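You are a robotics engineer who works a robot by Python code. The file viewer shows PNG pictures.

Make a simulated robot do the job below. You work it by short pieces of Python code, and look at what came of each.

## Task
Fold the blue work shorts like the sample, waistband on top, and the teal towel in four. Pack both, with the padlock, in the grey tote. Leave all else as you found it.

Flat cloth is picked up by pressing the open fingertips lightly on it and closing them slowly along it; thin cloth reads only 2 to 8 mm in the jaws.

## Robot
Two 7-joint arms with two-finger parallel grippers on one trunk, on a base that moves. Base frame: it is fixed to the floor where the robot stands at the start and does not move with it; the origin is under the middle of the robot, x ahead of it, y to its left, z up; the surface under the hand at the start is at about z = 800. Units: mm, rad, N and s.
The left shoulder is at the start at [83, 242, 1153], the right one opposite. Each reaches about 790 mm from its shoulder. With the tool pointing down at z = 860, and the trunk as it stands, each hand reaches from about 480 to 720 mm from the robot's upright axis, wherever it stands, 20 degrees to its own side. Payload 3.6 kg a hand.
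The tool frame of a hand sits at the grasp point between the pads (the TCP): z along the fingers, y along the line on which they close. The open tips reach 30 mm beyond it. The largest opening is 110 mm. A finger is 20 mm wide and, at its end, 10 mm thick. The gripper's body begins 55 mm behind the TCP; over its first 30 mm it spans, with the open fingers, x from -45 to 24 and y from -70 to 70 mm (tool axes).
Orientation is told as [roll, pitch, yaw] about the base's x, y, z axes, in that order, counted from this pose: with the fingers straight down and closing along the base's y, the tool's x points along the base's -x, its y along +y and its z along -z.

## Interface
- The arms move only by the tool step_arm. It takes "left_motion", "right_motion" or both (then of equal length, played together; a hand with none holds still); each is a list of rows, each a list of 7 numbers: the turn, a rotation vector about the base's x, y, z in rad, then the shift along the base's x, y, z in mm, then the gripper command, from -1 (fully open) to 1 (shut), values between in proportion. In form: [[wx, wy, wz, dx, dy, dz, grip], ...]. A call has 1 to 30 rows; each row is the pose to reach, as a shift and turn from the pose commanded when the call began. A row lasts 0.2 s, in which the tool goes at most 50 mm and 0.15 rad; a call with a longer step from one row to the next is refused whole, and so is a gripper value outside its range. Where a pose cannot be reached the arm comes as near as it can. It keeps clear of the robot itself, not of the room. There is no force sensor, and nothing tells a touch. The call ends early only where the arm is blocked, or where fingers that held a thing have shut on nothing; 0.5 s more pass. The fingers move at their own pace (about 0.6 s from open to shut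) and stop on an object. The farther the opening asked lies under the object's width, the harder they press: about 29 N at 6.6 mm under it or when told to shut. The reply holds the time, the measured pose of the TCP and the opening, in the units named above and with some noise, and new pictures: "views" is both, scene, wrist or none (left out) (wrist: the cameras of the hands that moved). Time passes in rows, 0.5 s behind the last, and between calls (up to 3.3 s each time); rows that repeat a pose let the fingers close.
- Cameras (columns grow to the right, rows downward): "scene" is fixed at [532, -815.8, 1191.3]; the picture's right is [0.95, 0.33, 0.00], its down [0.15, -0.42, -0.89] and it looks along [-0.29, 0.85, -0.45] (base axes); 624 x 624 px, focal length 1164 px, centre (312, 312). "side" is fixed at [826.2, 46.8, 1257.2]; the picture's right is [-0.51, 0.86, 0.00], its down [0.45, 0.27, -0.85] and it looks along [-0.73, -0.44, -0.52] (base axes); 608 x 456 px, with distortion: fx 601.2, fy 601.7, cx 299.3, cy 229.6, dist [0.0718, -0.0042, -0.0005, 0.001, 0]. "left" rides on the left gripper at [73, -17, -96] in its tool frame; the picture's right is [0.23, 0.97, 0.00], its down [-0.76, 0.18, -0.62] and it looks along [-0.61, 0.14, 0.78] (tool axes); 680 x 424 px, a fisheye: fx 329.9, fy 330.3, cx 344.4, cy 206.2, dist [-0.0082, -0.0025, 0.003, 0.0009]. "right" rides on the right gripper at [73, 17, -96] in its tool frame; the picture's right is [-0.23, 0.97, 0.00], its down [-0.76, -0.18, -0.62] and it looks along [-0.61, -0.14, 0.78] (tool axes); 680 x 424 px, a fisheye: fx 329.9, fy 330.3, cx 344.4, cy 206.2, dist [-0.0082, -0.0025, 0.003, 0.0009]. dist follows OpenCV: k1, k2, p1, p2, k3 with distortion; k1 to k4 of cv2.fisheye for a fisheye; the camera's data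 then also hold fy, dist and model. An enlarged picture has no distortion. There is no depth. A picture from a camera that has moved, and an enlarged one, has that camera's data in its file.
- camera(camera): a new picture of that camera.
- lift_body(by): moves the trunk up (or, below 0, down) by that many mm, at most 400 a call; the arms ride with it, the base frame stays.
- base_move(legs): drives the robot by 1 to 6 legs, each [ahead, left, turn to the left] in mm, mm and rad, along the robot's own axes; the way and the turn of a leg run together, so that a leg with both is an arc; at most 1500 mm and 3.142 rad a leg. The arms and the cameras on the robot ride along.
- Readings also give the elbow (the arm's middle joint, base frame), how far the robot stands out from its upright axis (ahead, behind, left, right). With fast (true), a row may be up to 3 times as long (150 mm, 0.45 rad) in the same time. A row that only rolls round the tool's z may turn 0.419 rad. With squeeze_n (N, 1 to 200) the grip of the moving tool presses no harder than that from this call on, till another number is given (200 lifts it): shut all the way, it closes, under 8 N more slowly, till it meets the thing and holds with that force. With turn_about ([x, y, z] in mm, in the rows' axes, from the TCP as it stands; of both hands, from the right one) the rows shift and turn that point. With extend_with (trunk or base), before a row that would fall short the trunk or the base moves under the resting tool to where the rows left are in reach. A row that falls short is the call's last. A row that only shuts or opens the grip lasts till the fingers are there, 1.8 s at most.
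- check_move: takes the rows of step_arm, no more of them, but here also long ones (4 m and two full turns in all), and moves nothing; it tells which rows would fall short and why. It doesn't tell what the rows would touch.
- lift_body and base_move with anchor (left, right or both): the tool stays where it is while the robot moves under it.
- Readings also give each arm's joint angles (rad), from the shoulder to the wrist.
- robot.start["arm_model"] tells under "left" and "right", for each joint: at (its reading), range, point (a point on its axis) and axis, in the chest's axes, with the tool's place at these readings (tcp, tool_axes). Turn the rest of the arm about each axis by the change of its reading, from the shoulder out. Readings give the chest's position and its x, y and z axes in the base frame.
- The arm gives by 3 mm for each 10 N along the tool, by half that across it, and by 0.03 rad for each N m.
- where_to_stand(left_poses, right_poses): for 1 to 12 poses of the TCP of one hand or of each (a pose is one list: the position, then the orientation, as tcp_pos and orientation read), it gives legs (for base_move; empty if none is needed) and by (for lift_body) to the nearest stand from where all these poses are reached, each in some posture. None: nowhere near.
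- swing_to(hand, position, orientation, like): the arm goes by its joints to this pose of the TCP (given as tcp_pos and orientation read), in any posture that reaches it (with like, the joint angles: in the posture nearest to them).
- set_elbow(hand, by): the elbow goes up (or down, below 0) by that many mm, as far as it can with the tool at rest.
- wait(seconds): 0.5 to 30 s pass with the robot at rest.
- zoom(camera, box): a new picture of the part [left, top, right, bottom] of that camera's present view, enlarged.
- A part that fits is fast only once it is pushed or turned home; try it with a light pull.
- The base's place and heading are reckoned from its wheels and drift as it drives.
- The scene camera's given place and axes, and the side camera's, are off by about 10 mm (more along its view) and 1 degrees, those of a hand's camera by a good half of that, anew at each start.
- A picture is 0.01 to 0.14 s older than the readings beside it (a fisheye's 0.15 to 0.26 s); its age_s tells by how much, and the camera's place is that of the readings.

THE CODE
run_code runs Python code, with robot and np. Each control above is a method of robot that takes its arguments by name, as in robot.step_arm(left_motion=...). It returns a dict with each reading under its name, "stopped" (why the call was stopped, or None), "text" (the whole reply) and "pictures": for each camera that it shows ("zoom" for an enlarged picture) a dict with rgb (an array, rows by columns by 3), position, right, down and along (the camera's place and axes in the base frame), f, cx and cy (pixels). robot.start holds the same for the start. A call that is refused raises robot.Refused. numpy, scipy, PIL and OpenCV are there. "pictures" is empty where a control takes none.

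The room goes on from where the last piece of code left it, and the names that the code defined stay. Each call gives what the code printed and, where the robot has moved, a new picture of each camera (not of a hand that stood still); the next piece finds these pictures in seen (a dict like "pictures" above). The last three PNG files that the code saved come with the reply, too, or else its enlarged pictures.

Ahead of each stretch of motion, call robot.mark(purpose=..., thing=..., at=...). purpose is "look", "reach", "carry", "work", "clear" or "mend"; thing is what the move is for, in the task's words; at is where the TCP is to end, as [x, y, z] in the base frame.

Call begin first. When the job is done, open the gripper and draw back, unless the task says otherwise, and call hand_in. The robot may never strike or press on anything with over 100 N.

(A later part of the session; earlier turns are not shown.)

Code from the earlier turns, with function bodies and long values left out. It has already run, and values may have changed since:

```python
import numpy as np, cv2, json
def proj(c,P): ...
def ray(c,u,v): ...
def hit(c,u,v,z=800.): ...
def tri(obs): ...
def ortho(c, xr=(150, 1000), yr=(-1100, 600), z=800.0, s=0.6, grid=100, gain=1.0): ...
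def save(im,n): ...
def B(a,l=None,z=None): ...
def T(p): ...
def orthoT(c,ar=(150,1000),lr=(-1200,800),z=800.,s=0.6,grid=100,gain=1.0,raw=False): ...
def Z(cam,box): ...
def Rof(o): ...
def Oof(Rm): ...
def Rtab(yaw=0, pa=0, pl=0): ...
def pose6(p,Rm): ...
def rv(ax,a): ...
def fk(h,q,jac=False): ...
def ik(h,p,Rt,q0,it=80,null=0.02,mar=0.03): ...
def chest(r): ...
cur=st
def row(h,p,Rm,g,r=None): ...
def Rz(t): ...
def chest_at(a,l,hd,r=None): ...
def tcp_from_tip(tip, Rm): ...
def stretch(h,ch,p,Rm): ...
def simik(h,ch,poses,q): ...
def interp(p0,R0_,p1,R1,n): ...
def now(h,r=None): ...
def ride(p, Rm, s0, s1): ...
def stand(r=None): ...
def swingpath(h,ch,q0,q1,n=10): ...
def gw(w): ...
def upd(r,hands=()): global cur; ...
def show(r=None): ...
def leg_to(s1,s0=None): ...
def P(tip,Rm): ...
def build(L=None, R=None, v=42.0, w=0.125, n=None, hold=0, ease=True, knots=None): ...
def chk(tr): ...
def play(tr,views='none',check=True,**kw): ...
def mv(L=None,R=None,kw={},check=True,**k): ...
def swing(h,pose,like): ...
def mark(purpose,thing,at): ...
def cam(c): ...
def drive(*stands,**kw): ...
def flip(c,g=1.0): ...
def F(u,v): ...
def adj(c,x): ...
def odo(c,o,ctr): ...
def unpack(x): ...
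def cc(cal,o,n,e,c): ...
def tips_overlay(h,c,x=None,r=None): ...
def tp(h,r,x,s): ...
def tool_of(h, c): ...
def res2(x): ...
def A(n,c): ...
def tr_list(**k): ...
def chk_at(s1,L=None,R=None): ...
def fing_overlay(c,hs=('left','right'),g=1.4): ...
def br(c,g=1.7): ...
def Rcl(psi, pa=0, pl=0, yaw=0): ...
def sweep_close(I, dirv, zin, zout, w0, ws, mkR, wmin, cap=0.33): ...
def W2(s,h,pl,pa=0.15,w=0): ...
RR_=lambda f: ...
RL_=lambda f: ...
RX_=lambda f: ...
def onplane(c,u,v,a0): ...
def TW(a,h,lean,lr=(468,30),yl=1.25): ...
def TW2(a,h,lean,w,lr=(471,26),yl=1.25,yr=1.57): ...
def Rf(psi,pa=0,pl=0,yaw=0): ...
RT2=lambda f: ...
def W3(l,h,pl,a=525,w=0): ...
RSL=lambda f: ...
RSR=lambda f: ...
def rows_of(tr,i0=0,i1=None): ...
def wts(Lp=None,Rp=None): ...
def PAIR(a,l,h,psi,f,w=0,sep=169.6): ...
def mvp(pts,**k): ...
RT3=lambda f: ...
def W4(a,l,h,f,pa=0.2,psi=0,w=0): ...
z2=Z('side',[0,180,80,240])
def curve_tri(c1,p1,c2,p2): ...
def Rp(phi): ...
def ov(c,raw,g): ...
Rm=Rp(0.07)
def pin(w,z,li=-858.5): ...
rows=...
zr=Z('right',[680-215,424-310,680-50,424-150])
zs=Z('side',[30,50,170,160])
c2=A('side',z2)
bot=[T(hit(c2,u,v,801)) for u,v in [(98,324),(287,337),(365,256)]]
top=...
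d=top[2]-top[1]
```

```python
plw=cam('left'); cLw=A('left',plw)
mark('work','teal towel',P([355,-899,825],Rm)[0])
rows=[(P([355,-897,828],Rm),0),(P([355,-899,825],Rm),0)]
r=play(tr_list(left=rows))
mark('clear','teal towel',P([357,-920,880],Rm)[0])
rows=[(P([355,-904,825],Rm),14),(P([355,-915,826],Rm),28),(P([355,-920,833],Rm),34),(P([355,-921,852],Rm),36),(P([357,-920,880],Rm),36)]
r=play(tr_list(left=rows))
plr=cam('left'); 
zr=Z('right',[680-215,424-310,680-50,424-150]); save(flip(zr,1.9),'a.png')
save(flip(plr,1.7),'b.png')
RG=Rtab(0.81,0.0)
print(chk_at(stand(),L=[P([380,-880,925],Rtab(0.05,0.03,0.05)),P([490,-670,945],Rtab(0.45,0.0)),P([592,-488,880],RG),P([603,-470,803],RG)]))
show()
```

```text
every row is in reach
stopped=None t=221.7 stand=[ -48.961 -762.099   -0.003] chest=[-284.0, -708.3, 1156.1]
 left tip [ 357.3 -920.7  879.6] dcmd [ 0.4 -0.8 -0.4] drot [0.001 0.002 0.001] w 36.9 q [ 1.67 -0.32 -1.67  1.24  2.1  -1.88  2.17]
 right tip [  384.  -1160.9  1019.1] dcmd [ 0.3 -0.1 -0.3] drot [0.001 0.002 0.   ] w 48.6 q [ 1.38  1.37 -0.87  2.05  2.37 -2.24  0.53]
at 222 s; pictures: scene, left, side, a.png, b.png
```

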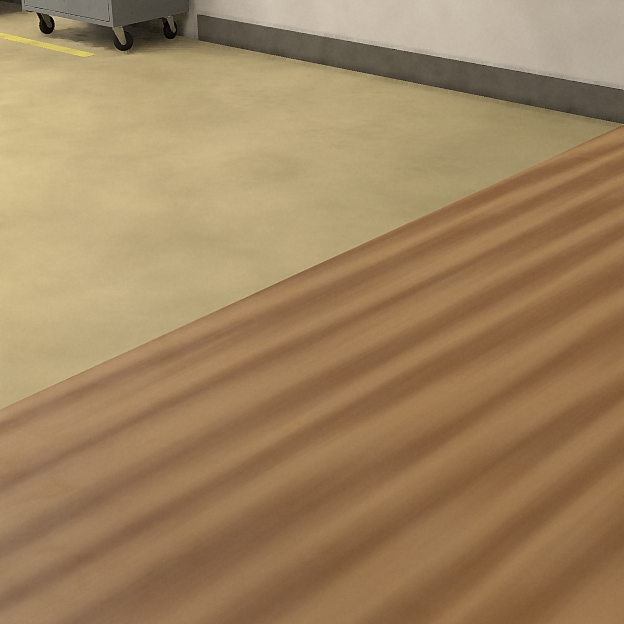

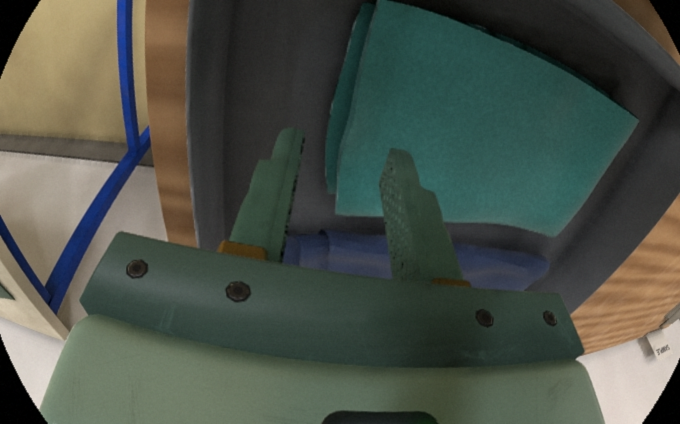

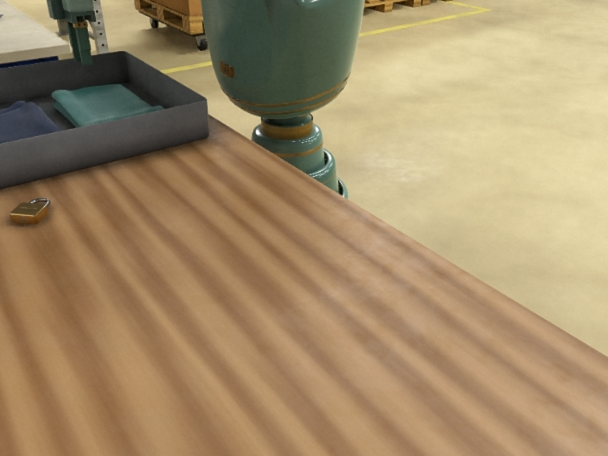

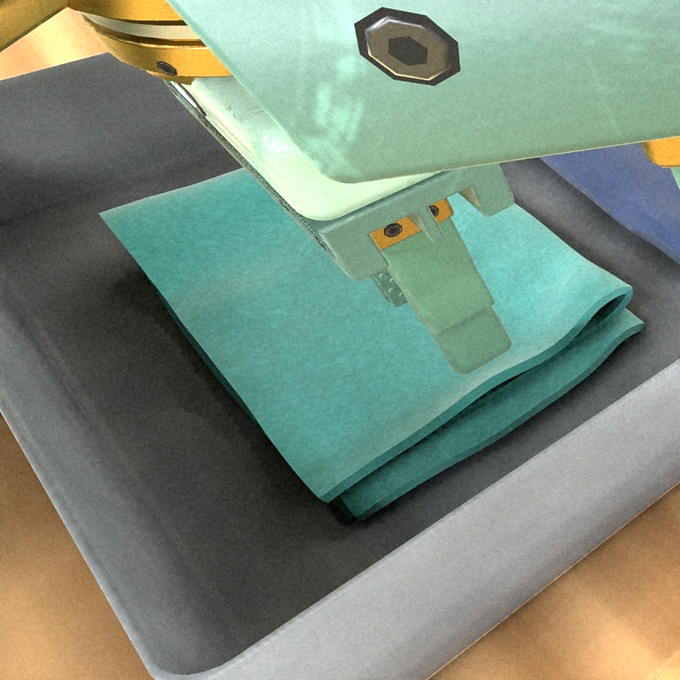

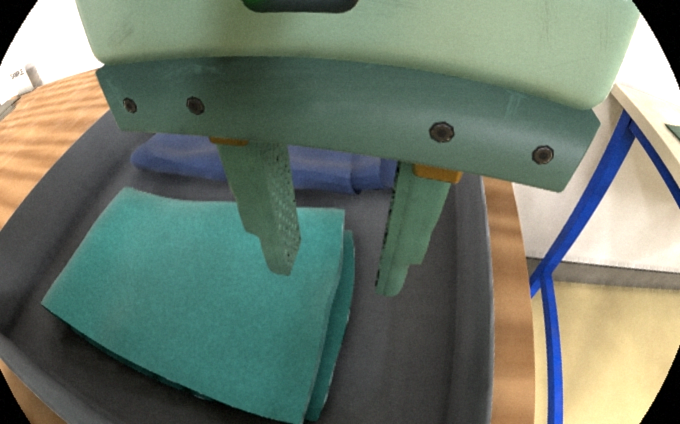

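```python
cLr=A('left',plr)
i1=orthoT([cLr],(230,520),(-1040,-860),z=803,s=2.6,gain=2.6,grid=20)
i2=orthoT([cLr],(230,520),(-1040,-860),z=875,s=2.6,gain=2.6,grid=20)
save(np.hstack([i1,i2]),'a.png')
for yaw in (-1.57,-1.2):
    print(chk_at(stand(),L=[P([592,-488,880],RG),P([603,-470,803],RG),P([590,-500,930],RG),P([500,-750,940],Rtab(-0.4,0)),P([390,-968,900],Rtab(yaw,0)),P([390,-968,806],Rtab(yaw,0))]))
```

```text
left hand would fall short: row 5, 6 (row 5: joint 2 at its end (1 is at the shoulder); short by 21.0 mm and 0.105 rad; no clear posture reaches the last pose from here; it does with the base 0.0 mm ahead and -100.0 to the left; it does with the tool turned by [-0.244, -0.105, 0.0] rad about the base axes; with extend_with the robot looks for a place from which the rows are in reach)
left hand would fall short: row 5, 6 (row 5: joint 2 at its end (1 is at the shoulder); short by 21.0 mm and 0.07 rad; no clear posture reaches the last pose from here; it does with the base 0.0 mm ahead and -100.0 to the left; it does with the tool turned by [-0.192, -0.175, 0.0] rad about the base axes; with extend_with the robot looks for a place from which the rows are in reach)
at 222 s; pictures: scene, side, a.png
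```

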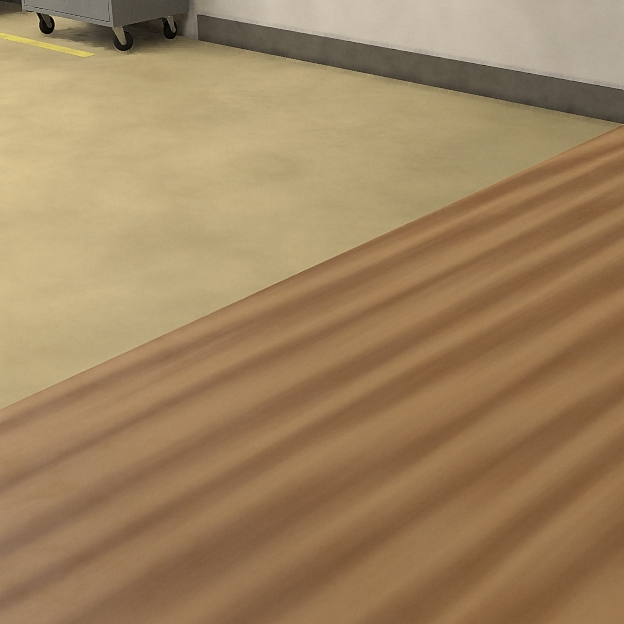

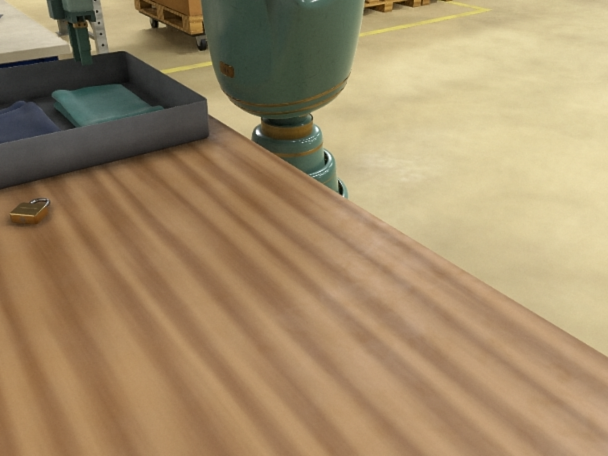

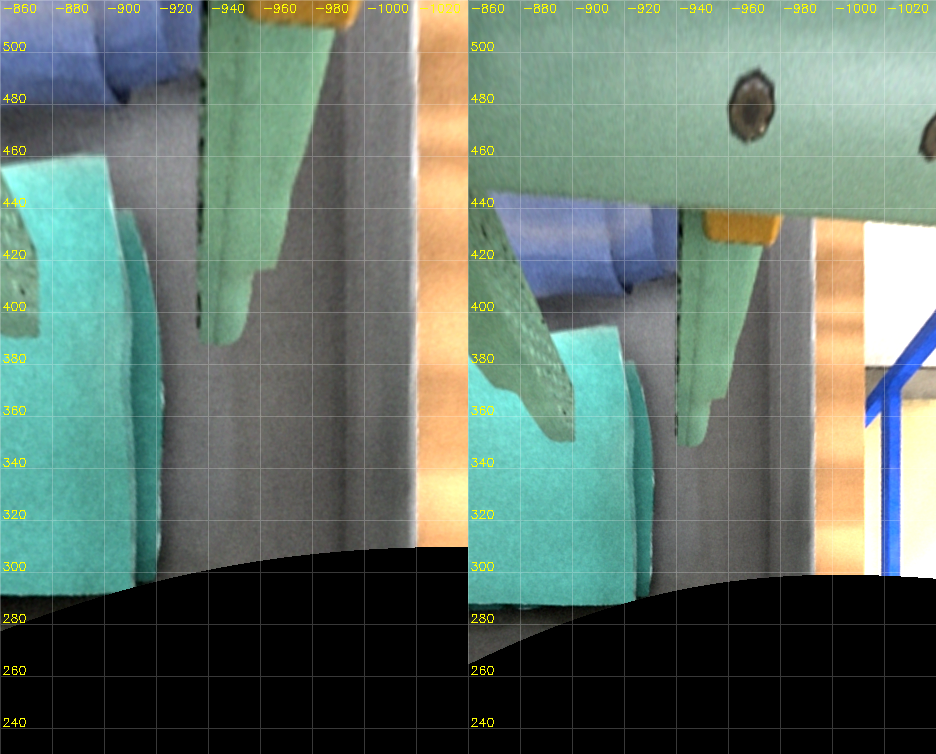

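```python
for pa in (0.15,0.2,0.25,0.3):
  RG=Rf(0.81,pa)
  for a in (410,):
    print(pa,a,chk_at(stand(),L=[P([380,-880,925],Rf(0.05,0.05,0.05)),P([490,-670,945],Rf(0.45,0.1)),P([592,-488,880],RG),P([603,-470,805],RG),P([590,-500,930],RG),P([500,-750,940],Rf(-0.4,pa)),P([a,-960,890],Rf(-1.57,pa)),P([a,-970,807],Rf(-1.57,pa)),P([a,-960,900],Rf(-1.57,pa))])[:260])
```

```text
0.15 410 every row is in reach
0.2 410 every row is in reach
0.25 410 every row is in reach
0.3 410 every row is in reach
at 222 s; pictures: scene, side
```

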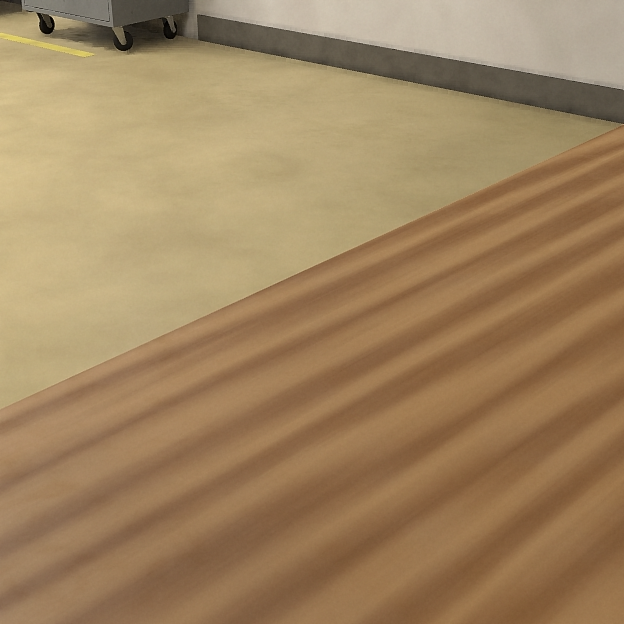

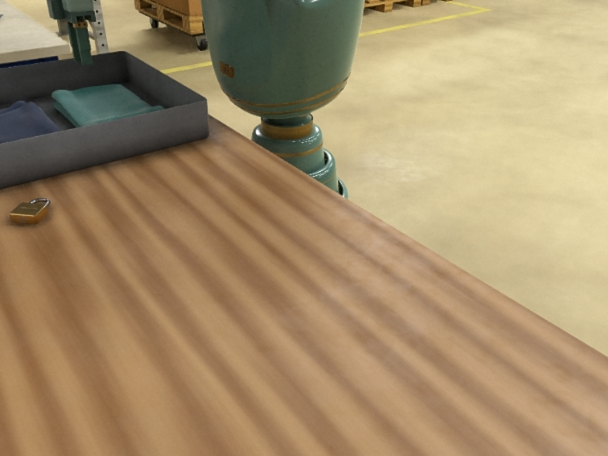

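```python
RG=Rf(0.81,0.2)
mark('reach','padlock',P([602,-474,805],RG)[0])
r=mv(L=[(P([385,-865,918],Rf(0.08,0.05,0.05)),40),(P([480,-680,932],Rf(0.45,0.12)),54),(P([570,-530,915],Rf(0.75,0.19)),62),(P([594,-483,862],RG),62)])
show()
pl_=cam('left'); save(flip(pl_,1.3),'a.png')
zl=Z('left',[250,30,450,230]); save(flip(zl,1.3),'b.png')
cZl=A('left',zl)
save(orthoT([cZl],(540,660),(-540,-420),z=815,s=5,gain=1.3,grid=10),'c.png')
```

```text
stopped=None t=225.7 stand=[ -48.961 -762.099   -0.003] chest=[-283.9, -708.1, 1156.0]
 left tip [ 594.2 -483.6  862.7] dcmd [ 0.1 -0.5  0.7] drot [-0.001 -0.003 -0.003] w 61.2 q [ 1.62  0.58 -1.6   1.18  1.83 -1.69  1.96]
 right tip [  383.9 -1160.6  1019.3] dcmd [ 0.1  0.2 -0.1] drot [0. 0. 0.] w 48.6 q [ 1.38  1.37 -0.87  2.05  2.37 -2.24  0.54]
at 226 s; pictures: scene, left, side, a.png, b.png, c.png
```

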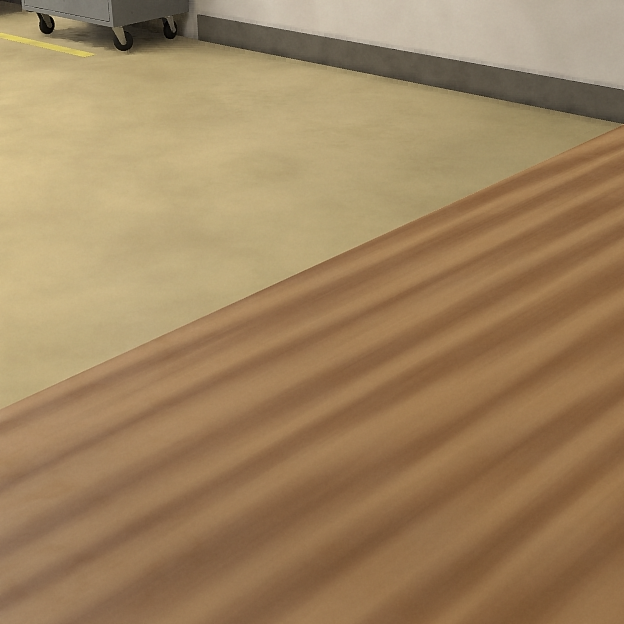

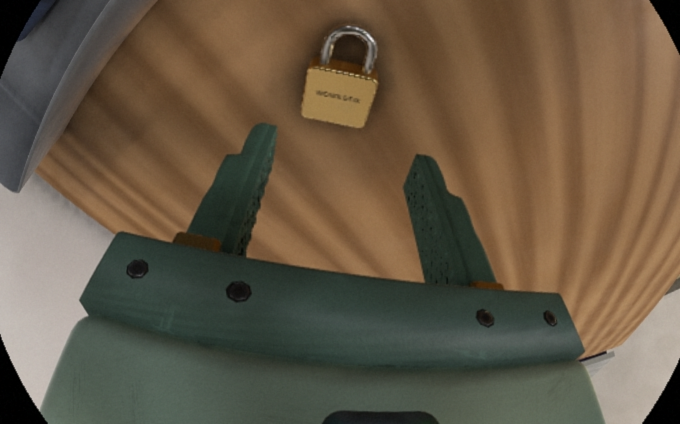

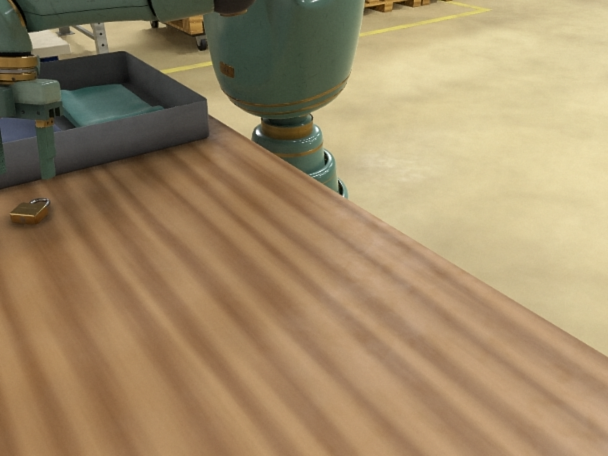

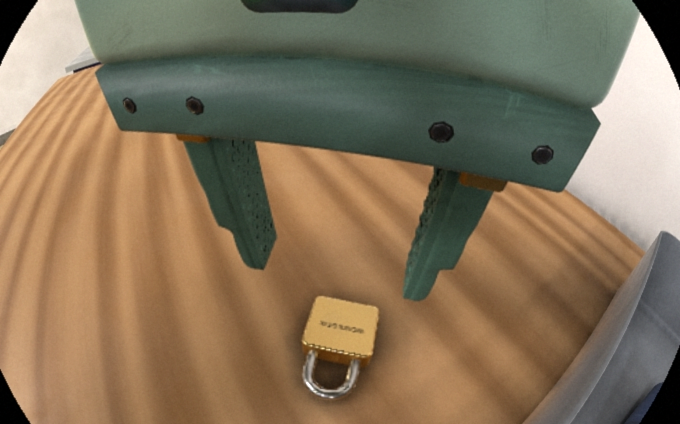

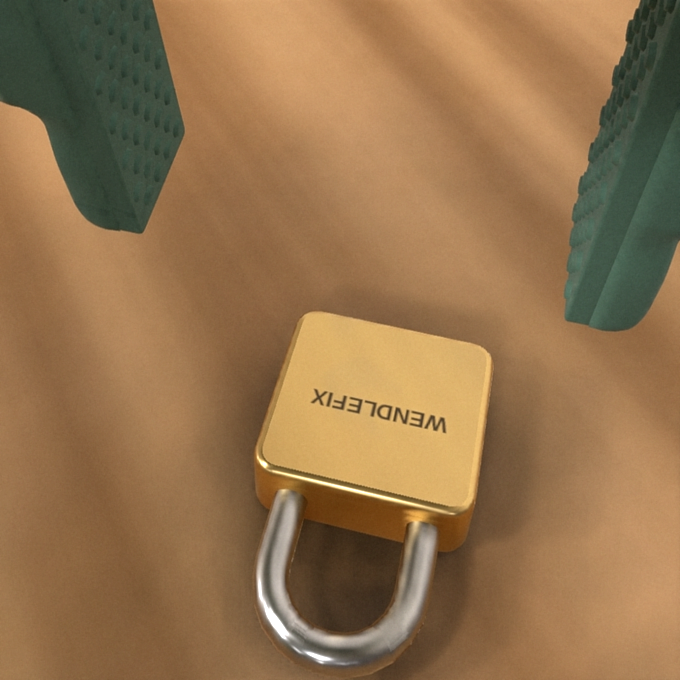

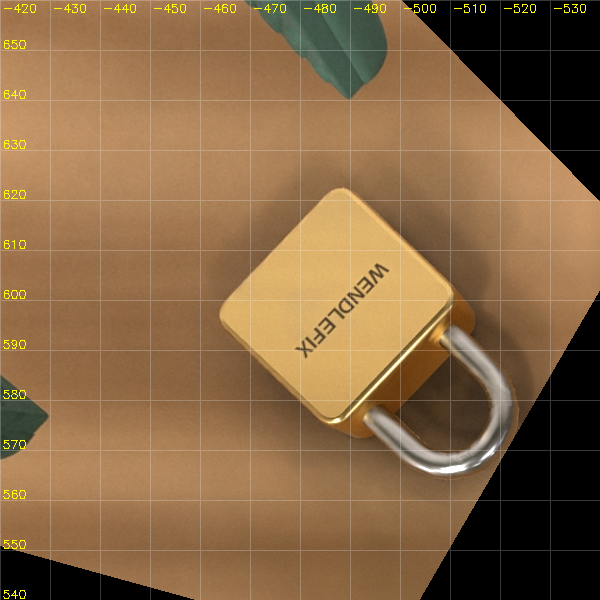

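```python
G=[598.6,-487.4,804.5]
mark('reach','padlock',P(G,RG)[0])
rows=[(P([595.5,-485,848],RG),60),(P([598,-487,826],RG),56),(P([598.6,-487.4,810],RG),52),(P(G,RG),50),(P(G,RG),40),(P(G,RG),0),(P(G,RG),0)]
r=play(tr_list(left=rows)); show()
zl=Z('left',[230,40,450,260]); save(flip(zl,1.4),'a.png')
```

```text
stopped=None t=227.9 stand=[ -48.961 -762.099   -0.003] chest=[-284.2, -708.1, 1156.0]
 left tip [ 598.4 -488.4  805.2] dcmd [-0.2 -0.9  0.7] drot [-0.002  0.002 -0.001] w 39.3 q [ 1.52  0.52 -1.6   1.06  1.73 -1.57  1.88]
 right tip [  383.7 -1160.8  1019.3] dcmd [ 0.   0.  -0.1] drot [0. 0. 0.] w 48.6 q [ 1.38  1.37 -0.87  2.05  2.37 -2.24  0.54]
at 228 s; pictures: scene, left, side, a.png
```

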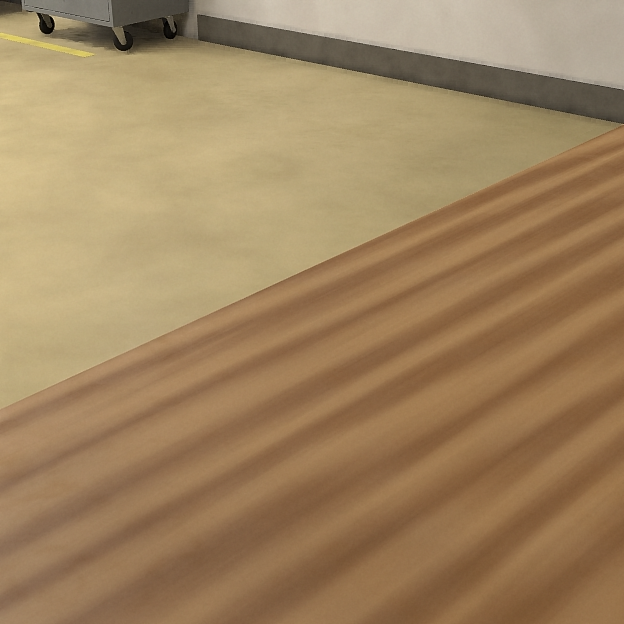

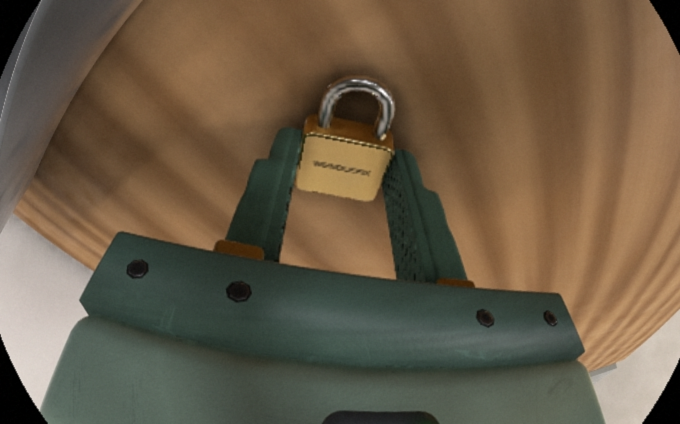

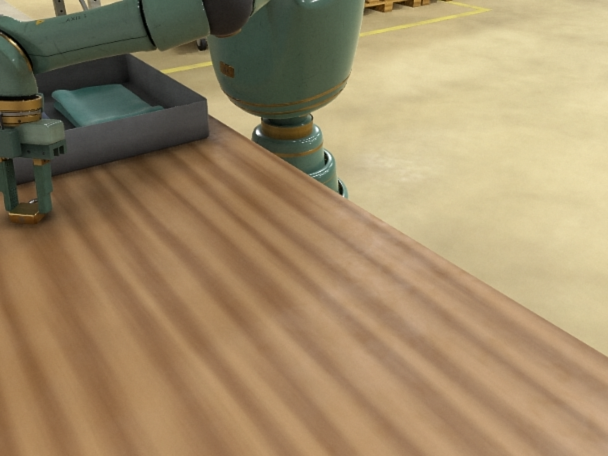

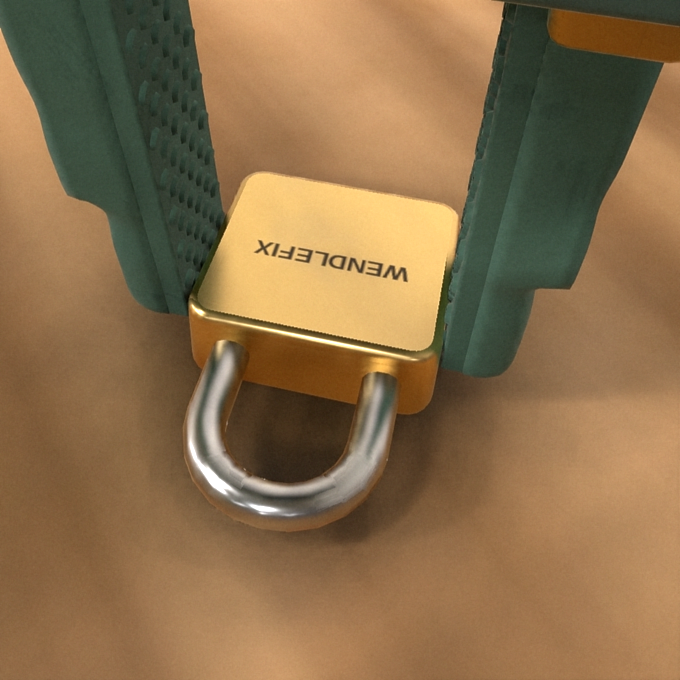

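```python
cZl=A('left',zl); p,Rm_=now('left',cur); tip=T(p+30*Rm_[:,2])
ax=np.array([np.cos(0.81),np.sin(0.81),0])
for nm,(u,v),z in (('far end',(360,187),815),('near top edge',(315,338),815),('shackle end',(280,512),809),('near bottom',(310,397),799)):
    q=T(hit(cZl,*F(u,v),z)); print(nm,q.round(1),round(float((q-tip)@ax),1))
RP=Rf(-1.57,0.2)
mark('carry','padlock',P([412,-967,808],RP)[0])
r=mv(L=[(P([597,-490,850],RG),0),(P([580,-535,915],Rf(0.55,0.2)),0),(P([505,-720,932],Rf(-0.4,0.2)),0),(P([430,-905,910],Rf(-1.3,0.2)),0),(P([412,-958,850],RP),0)],v=42,w=0.138)
show()
pl_=cam('left'); save(flip(pl_,1.7),'a.png')
cL=A('left',pl_)
save(orthoT([cL],(330,520),(-1030,-860),z=803,s=3.6,gain=2.2,grid=20),'b.png')
zr=Z('right',[680-215,424-310,680-50,424-150]); save(flip(zr,1.9),'c.png')
```

```text
far end [ 610.5 -479.6  815. ] 14.8
near top edge [ 587.8 -503.3  815. ] -18.1
shackle end [ 573.  -520.5  809. ] -40.8
near bottom [ 588.5 -501.8  799. ] -16.5
stopped=None t=232.5 stand=[ -48.961 -762.099   -0.003] chest=[-284.0, -708.3, 1156.0]
 left tip [ 412.1 -959.   850.6] dcmd [ 0.2 -1.1  0.6] drot [ 0.001  0.002 -0.004] w 39.3 q [ 1.42 -0.3  -1.42  1.03  1.75 -1.72  0.26]
 right tip [  384.  -1160.8  1019.2] dcmd [ 0.2 -0.  -0.2] drot [0. 0. 0.] w 48.6 q [ 1.38  1.37 -0.87  2.05  2.37 -2.24  0.54]
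at 232 s; pictures: scene, left, side, a.png, b.png, c.png
```

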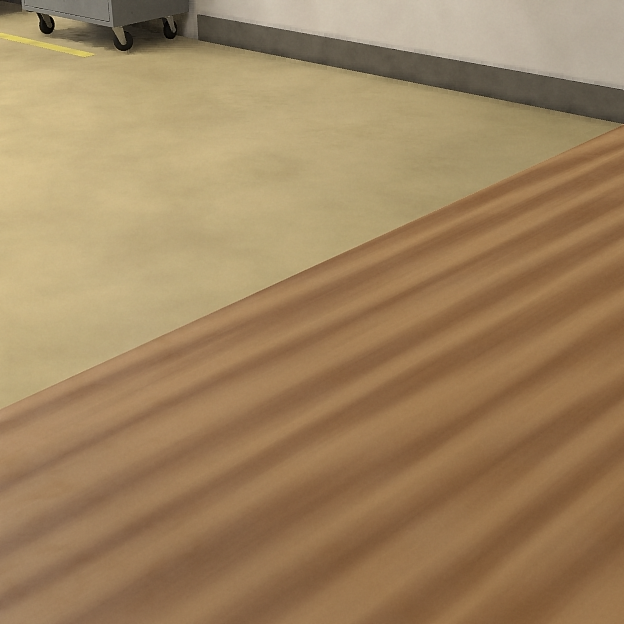

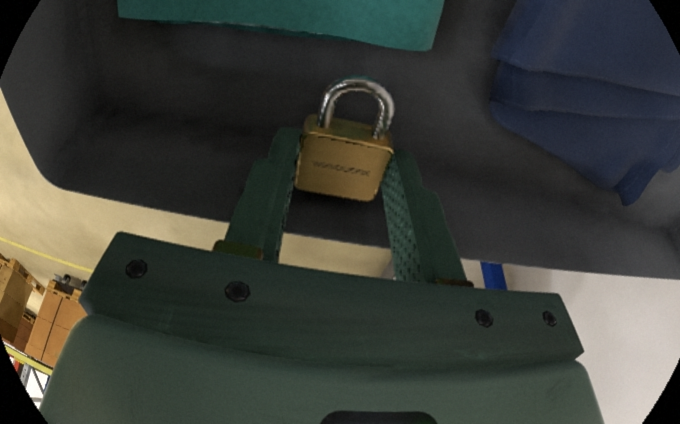

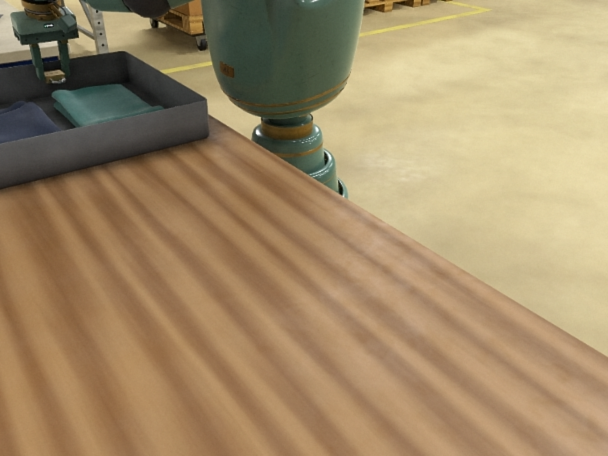

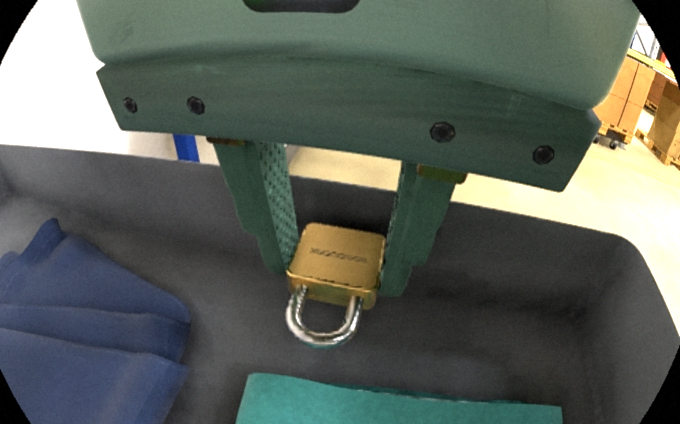

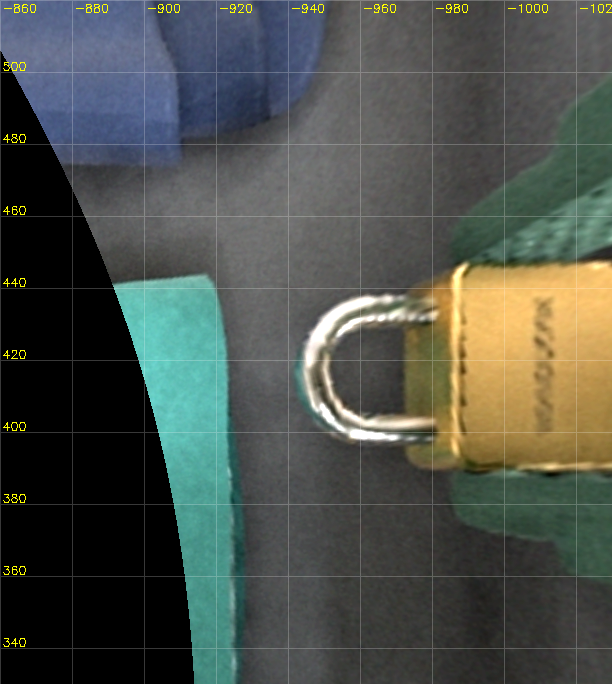

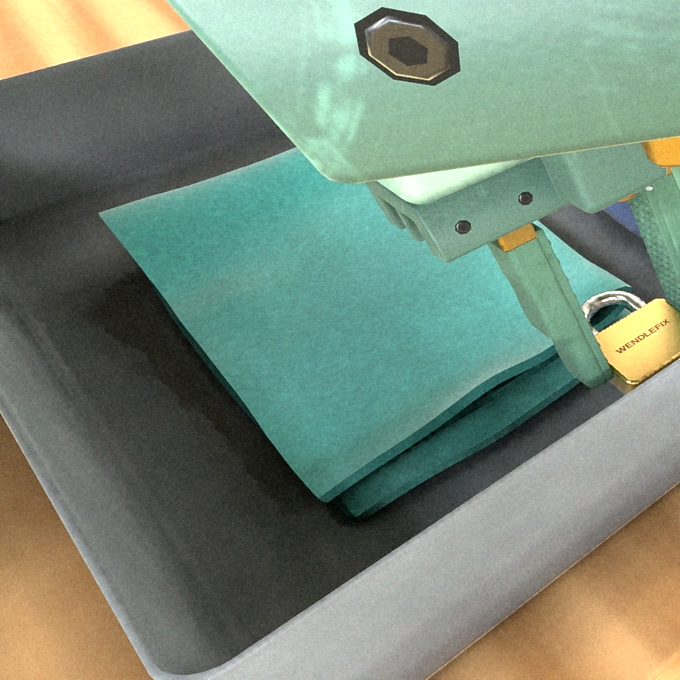

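```python
D=[412,-967,808]
mark('carry','padlock',P(D,RP)[0])
rows=[(P([412,-962,838],RP),0),(P([412,-966,821],RP),0),(P([412,-967,812],RP),0),(P(D,RP),0)]
r=play(tr_list(left=rows)); show()
zl=Z('left',[200,0,480,280]); save(flip(zl,2.0),'a.png')
```

```text
stopped=None t=233.7 stand=[ -48.961 -762.099   -0.003] chest=[-284.4, -707.8, 1156.1]
 left tip [ 412.1 -968.1  810.1] dcmd [ 0.2 -1.1  2.1] drot [ 0.001  0.003 -0.005] w 39.3 q [ 1.34 -0.36 -1.44  0.9   1.66 -1.62  0.15]
 right tip [  383.5 -1160.6  1019.5] dcmd [-0.2  0.2  0.1] drot [0. 0. 0.] w 48.6 q [ 1.38  1.37 -0.87  2.05  2.37 -2.24  0.53]
at 234 s; pictures: scene, left, side, a.png
```

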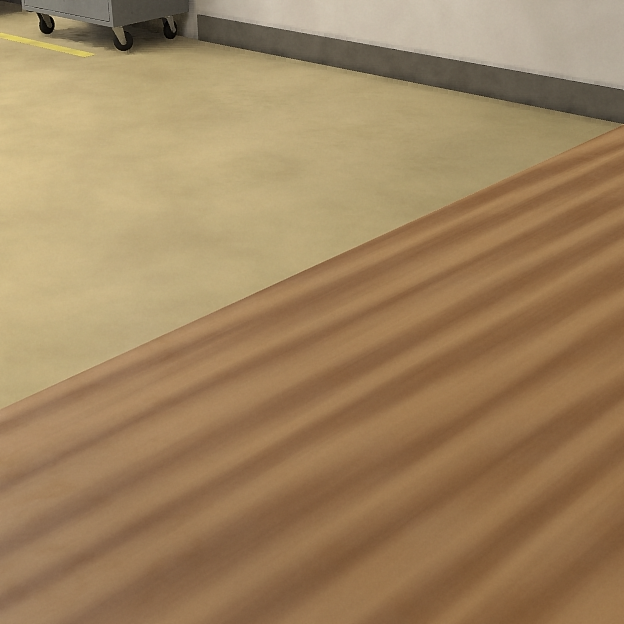

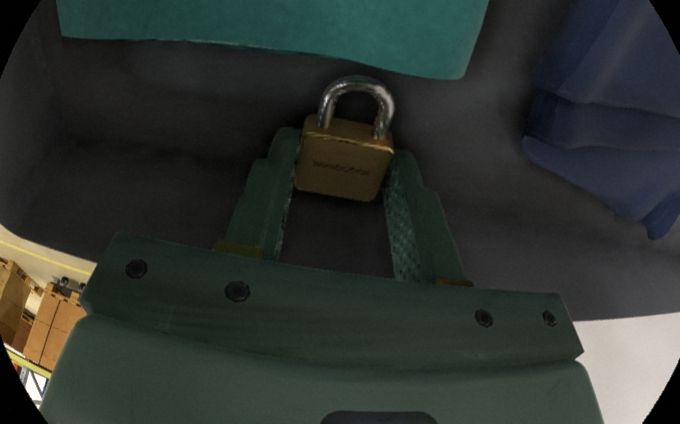

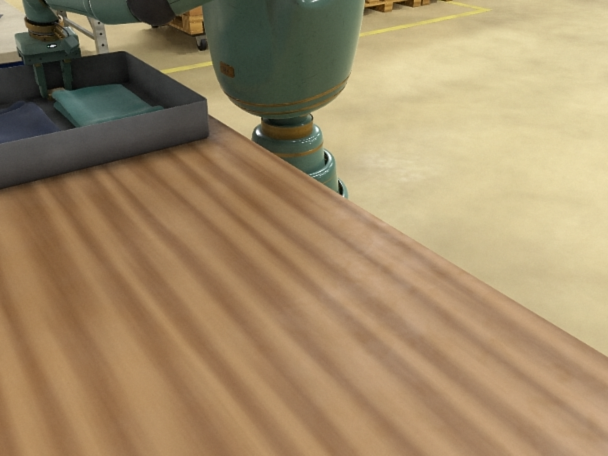

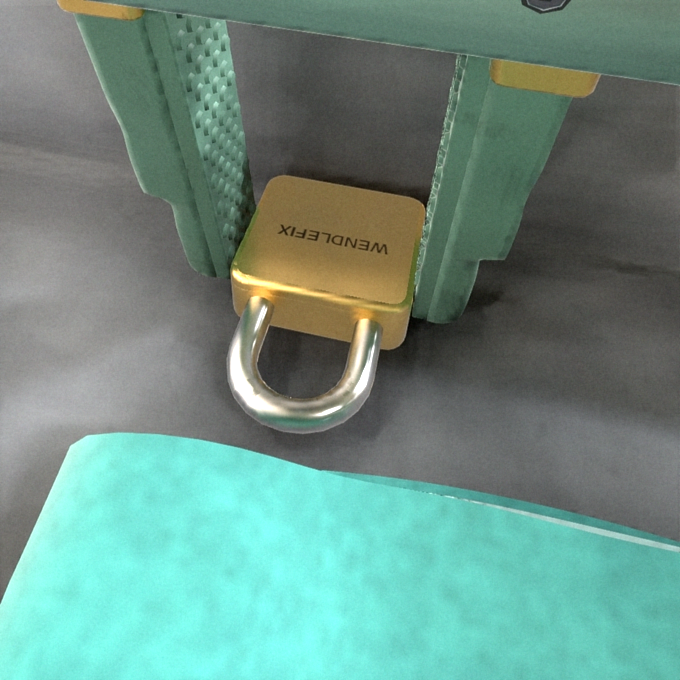

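```python
E=P([400,-700,1040],Rf(-0.9,0.05))
print(chk_at(stand(),L=[P([412,-958,860],RP),P([408,-900,960],Rf(-1.4,0.15)),E]))
mark('clear','padlock',E[0])
r=play(tr_list(left=[(P([412,-967,809.5],RP),54)]))
print(r['left_width'])
if r['left_width']>48:
    r=mv(L=[(P([412,-958,860],RP),56),(P([408,-900,960],Rf(-1.4,0.15)),70),(E,80)],v=45)
show()
pl_=cam('left'); save(flip(pl_,1.5),'a.png')
cL=A('left',pl_)
save(orthoT([cL],(220,860),(-1030,-570),z=812,s=1.5,gain=1.7,grid=50),'b.png')
zs=Z('side',[0,40,220,205]); save(np.clip(zs['rgb']*1.4,0,255).astype(np.uint8),'c.png')
```

```text
every row is in reach
54.3
stopped=None t=237.1 stand=[ -48.961 -762.099   -0.003] chest=[-284.0, -707.9, 1156.0]
 left tip [ 399.5 -700.8 1040.3] dcmd [-0.4 -0.8  0.3] drot [-0.002  0.004 -0.   ] w 79.5 q [ 1.97  0.45 -1.49  1.85  2.46 -2.01  1.2 ]
 right tip [  383.8 -1160.6  1019.4] dcmd [0.  0.2 0. ] drot [0. 0. 0.] w 48.6 q [ 1.38  1.37 -0.87  2.05  2.37 -2.24  0.54]
at 237 s; pictures: scene, left, side, a.png, b.png, c.png
```

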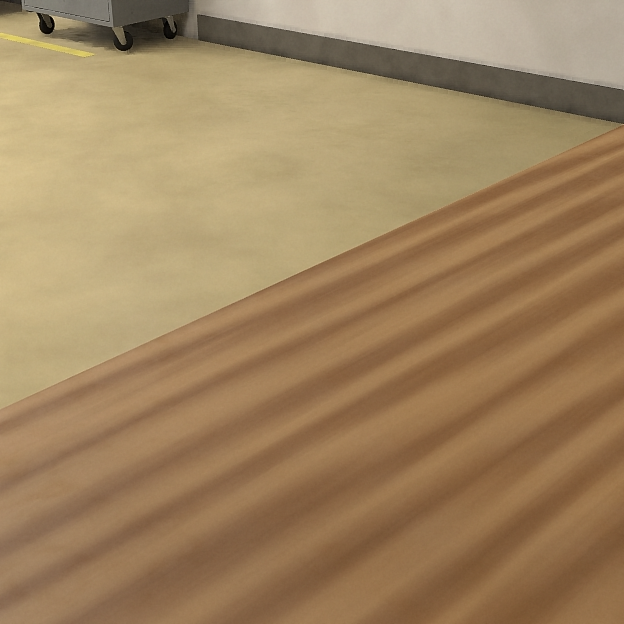

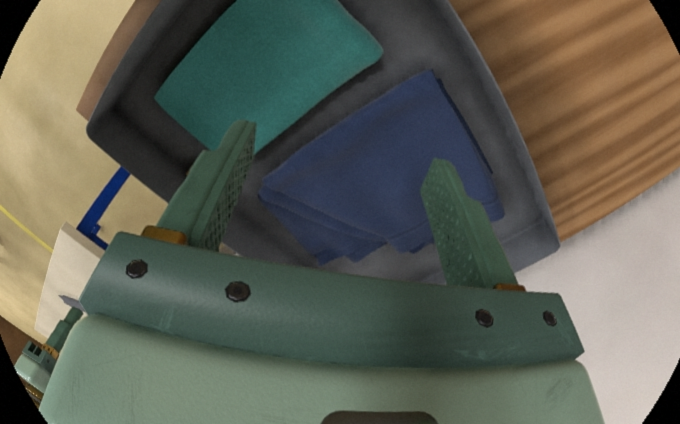

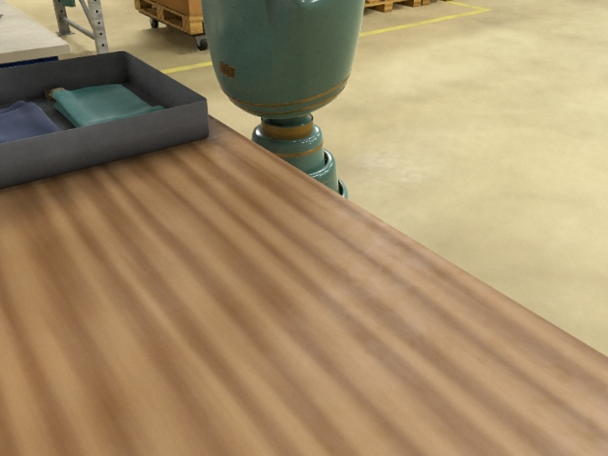

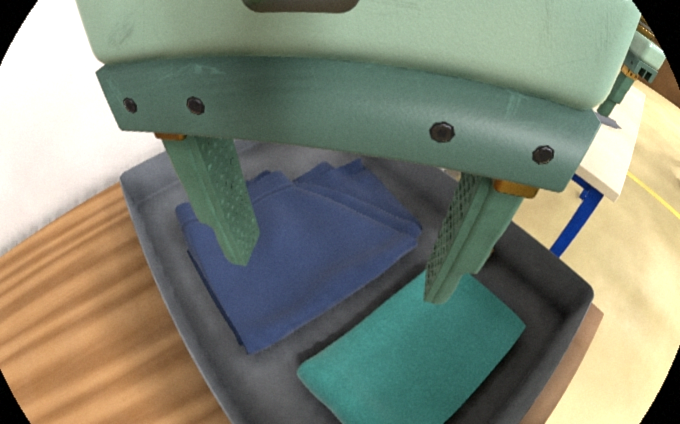

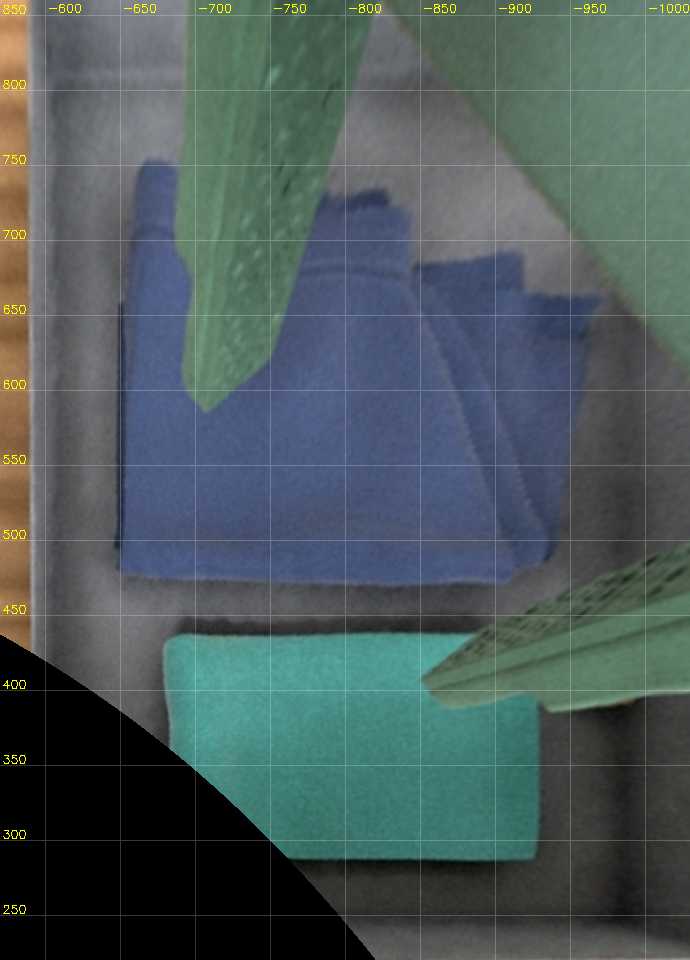

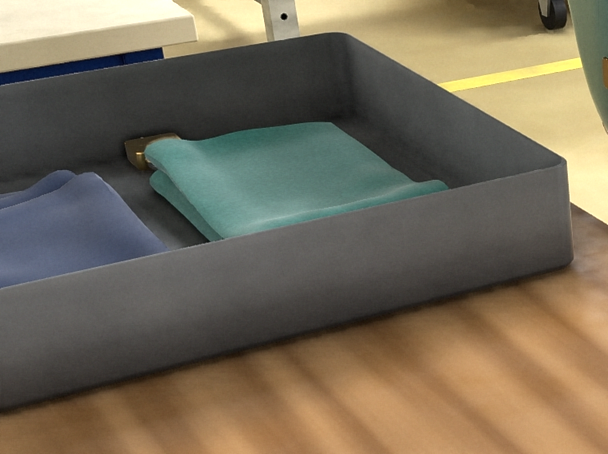

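```python
z1=Z('left',[240,60,520,300]); save(flip(z1,1.9),'a.png')
z2=Z('left',[240,150,400,290]); save(flip(z2,2.0),'b.png')
z3=Z('right',[680-350,424-240,680-160,424-110]); save(flip(z3,1.8),'c.png')
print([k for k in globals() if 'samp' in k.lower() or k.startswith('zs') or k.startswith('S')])
```

```text
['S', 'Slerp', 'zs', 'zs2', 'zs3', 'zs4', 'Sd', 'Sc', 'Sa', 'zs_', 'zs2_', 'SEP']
at 237 s; pictures: a.png, b.png, c.png
```

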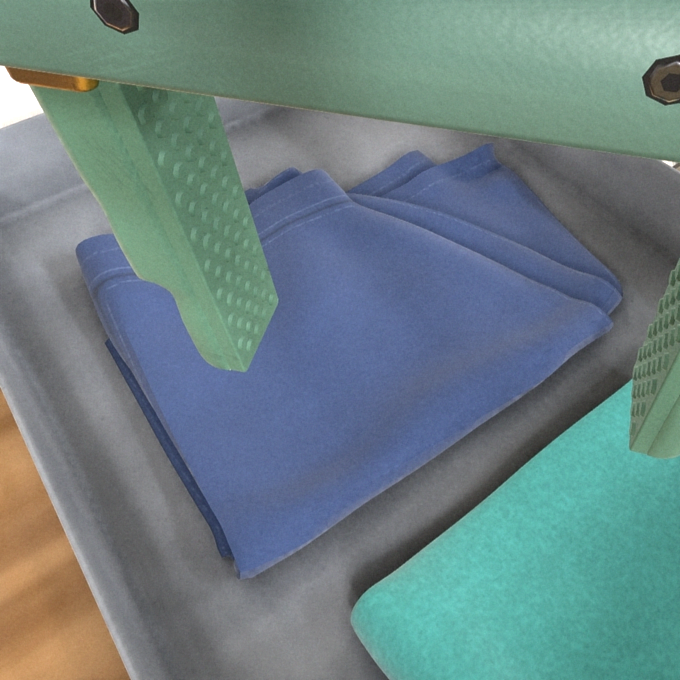

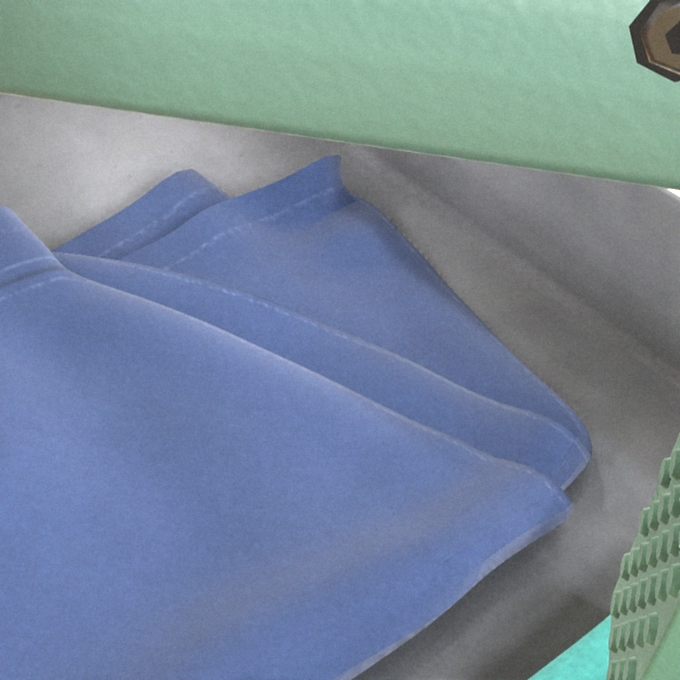

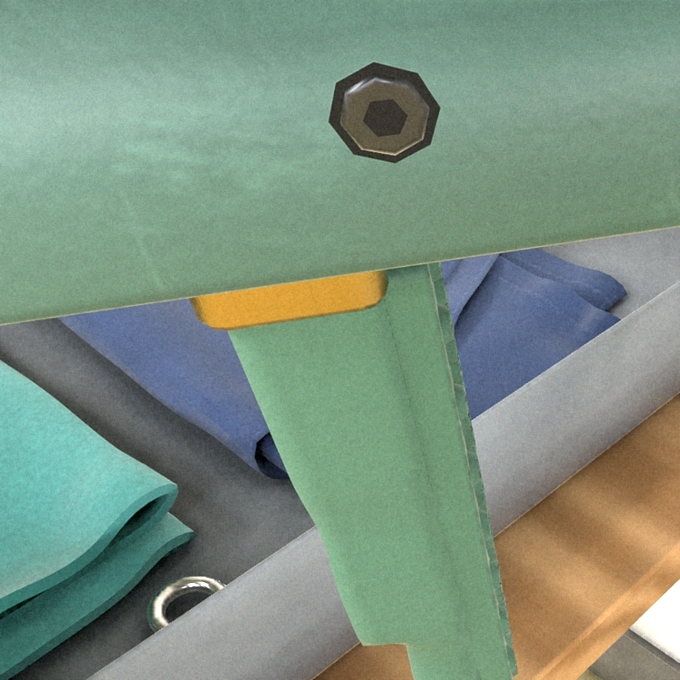

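```python
c1=A('left',z1); c2=A('left',z2)
for nm,c,(u,v),z in (('lower hem corner',c2,(190,171),810),('upper hem corner',c2,(337,157),822),('fold end inner',c2,(590,460),812),('fold end outer',c2,(571,510),818),
                     ('waist centre',c1,(322,172),825),('waist side',c1,(78,245),820),('fold side',c1,(240,575),815)):
    print(nm,T(hit(c,*F(u,v),z)).round(0))
print(tri([(c2,*F(190,171)),(A('right',z3),*F(624,290))]), T(tri([(c2,*F(190,171)),(A('right',z3),*F(624,290))])[0]))
import glob; print(sorted(glob.glob('*.png')))
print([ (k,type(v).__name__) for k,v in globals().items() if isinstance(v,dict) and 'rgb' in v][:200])
```

```text
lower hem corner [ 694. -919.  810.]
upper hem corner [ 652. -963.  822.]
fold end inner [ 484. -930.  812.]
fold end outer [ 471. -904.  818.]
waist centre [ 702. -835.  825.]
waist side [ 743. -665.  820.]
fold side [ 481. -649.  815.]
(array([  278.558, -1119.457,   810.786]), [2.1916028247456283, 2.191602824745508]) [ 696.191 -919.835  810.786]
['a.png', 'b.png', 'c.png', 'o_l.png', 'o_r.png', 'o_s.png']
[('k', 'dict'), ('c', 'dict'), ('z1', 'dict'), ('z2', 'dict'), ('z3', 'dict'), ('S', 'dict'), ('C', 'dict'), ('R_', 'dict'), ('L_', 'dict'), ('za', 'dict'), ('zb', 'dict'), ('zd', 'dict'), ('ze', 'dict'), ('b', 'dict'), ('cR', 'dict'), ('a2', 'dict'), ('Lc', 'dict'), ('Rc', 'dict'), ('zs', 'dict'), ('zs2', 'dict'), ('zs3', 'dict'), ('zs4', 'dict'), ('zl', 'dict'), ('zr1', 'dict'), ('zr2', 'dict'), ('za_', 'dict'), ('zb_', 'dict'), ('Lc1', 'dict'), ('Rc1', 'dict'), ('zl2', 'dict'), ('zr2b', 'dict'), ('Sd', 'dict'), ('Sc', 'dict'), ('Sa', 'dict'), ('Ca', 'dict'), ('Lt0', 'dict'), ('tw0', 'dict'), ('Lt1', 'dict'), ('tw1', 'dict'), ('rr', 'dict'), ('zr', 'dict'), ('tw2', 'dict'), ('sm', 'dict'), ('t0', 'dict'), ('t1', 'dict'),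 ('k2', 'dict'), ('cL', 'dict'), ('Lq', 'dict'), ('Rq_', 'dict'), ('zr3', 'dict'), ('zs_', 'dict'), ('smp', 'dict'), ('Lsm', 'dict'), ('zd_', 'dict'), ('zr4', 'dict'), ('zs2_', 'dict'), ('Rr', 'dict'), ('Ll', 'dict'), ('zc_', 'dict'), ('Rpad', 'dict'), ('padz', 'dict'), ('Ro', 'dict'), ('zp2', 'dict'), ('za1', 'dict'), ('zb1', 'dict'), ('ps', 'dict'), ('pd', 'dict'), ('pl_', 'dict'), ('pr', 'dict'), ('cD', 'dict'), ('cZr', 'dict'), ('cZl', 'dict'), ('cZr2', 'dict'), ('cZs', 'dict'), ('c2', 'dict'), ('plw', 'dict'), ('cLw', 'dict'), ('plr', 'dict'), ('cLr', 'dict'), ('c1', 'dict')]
at 237 s; pictures: none, as the robot has not moved
```

```python
def tile(names,W=340):
    ims=[]
    for n in names:
        im=globals()[n]['rgb']; h,w=im.shape[:2]; s=W/max(h,w); im=cv2.resize(im,(int(w*s),int(h*s)),interpolation=cv2.INTER_AREA)
        t=np.zeros((W,W,3),np.uint8); t[:im.shape[0],:im.shape[1]]=np.clip(im*1.3,0,255); cv2.putText(t,n,(4,16),0,0.6,(255,255,0),2); ims.append(t)
    while len(ims)%4: ims.append(np.zeros((W,W,3),np.uint8))
    return np.vstack([np.hstack(ims[i:i+4]) for i in range(0,len(ims),4)])
save(tile(['S','C','R_','L_','za','zb','zd','ze','a2','Lc','Rc','zs2']),'a.png')
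save(tile(['zs3','zs4','zr1','za_','zb_','Lc1','Rc1','zl2','zr2b','sm','smp','Lsm']),'b.png')
save(tile(['Lq','Rq_','zr3','zs_','zd_','zr4','zs2_','Rr','Ll','zc_','za1','zb1']),'c.png')
```

```text
at 237 s; pictures: a.png, b.png, c.png
```

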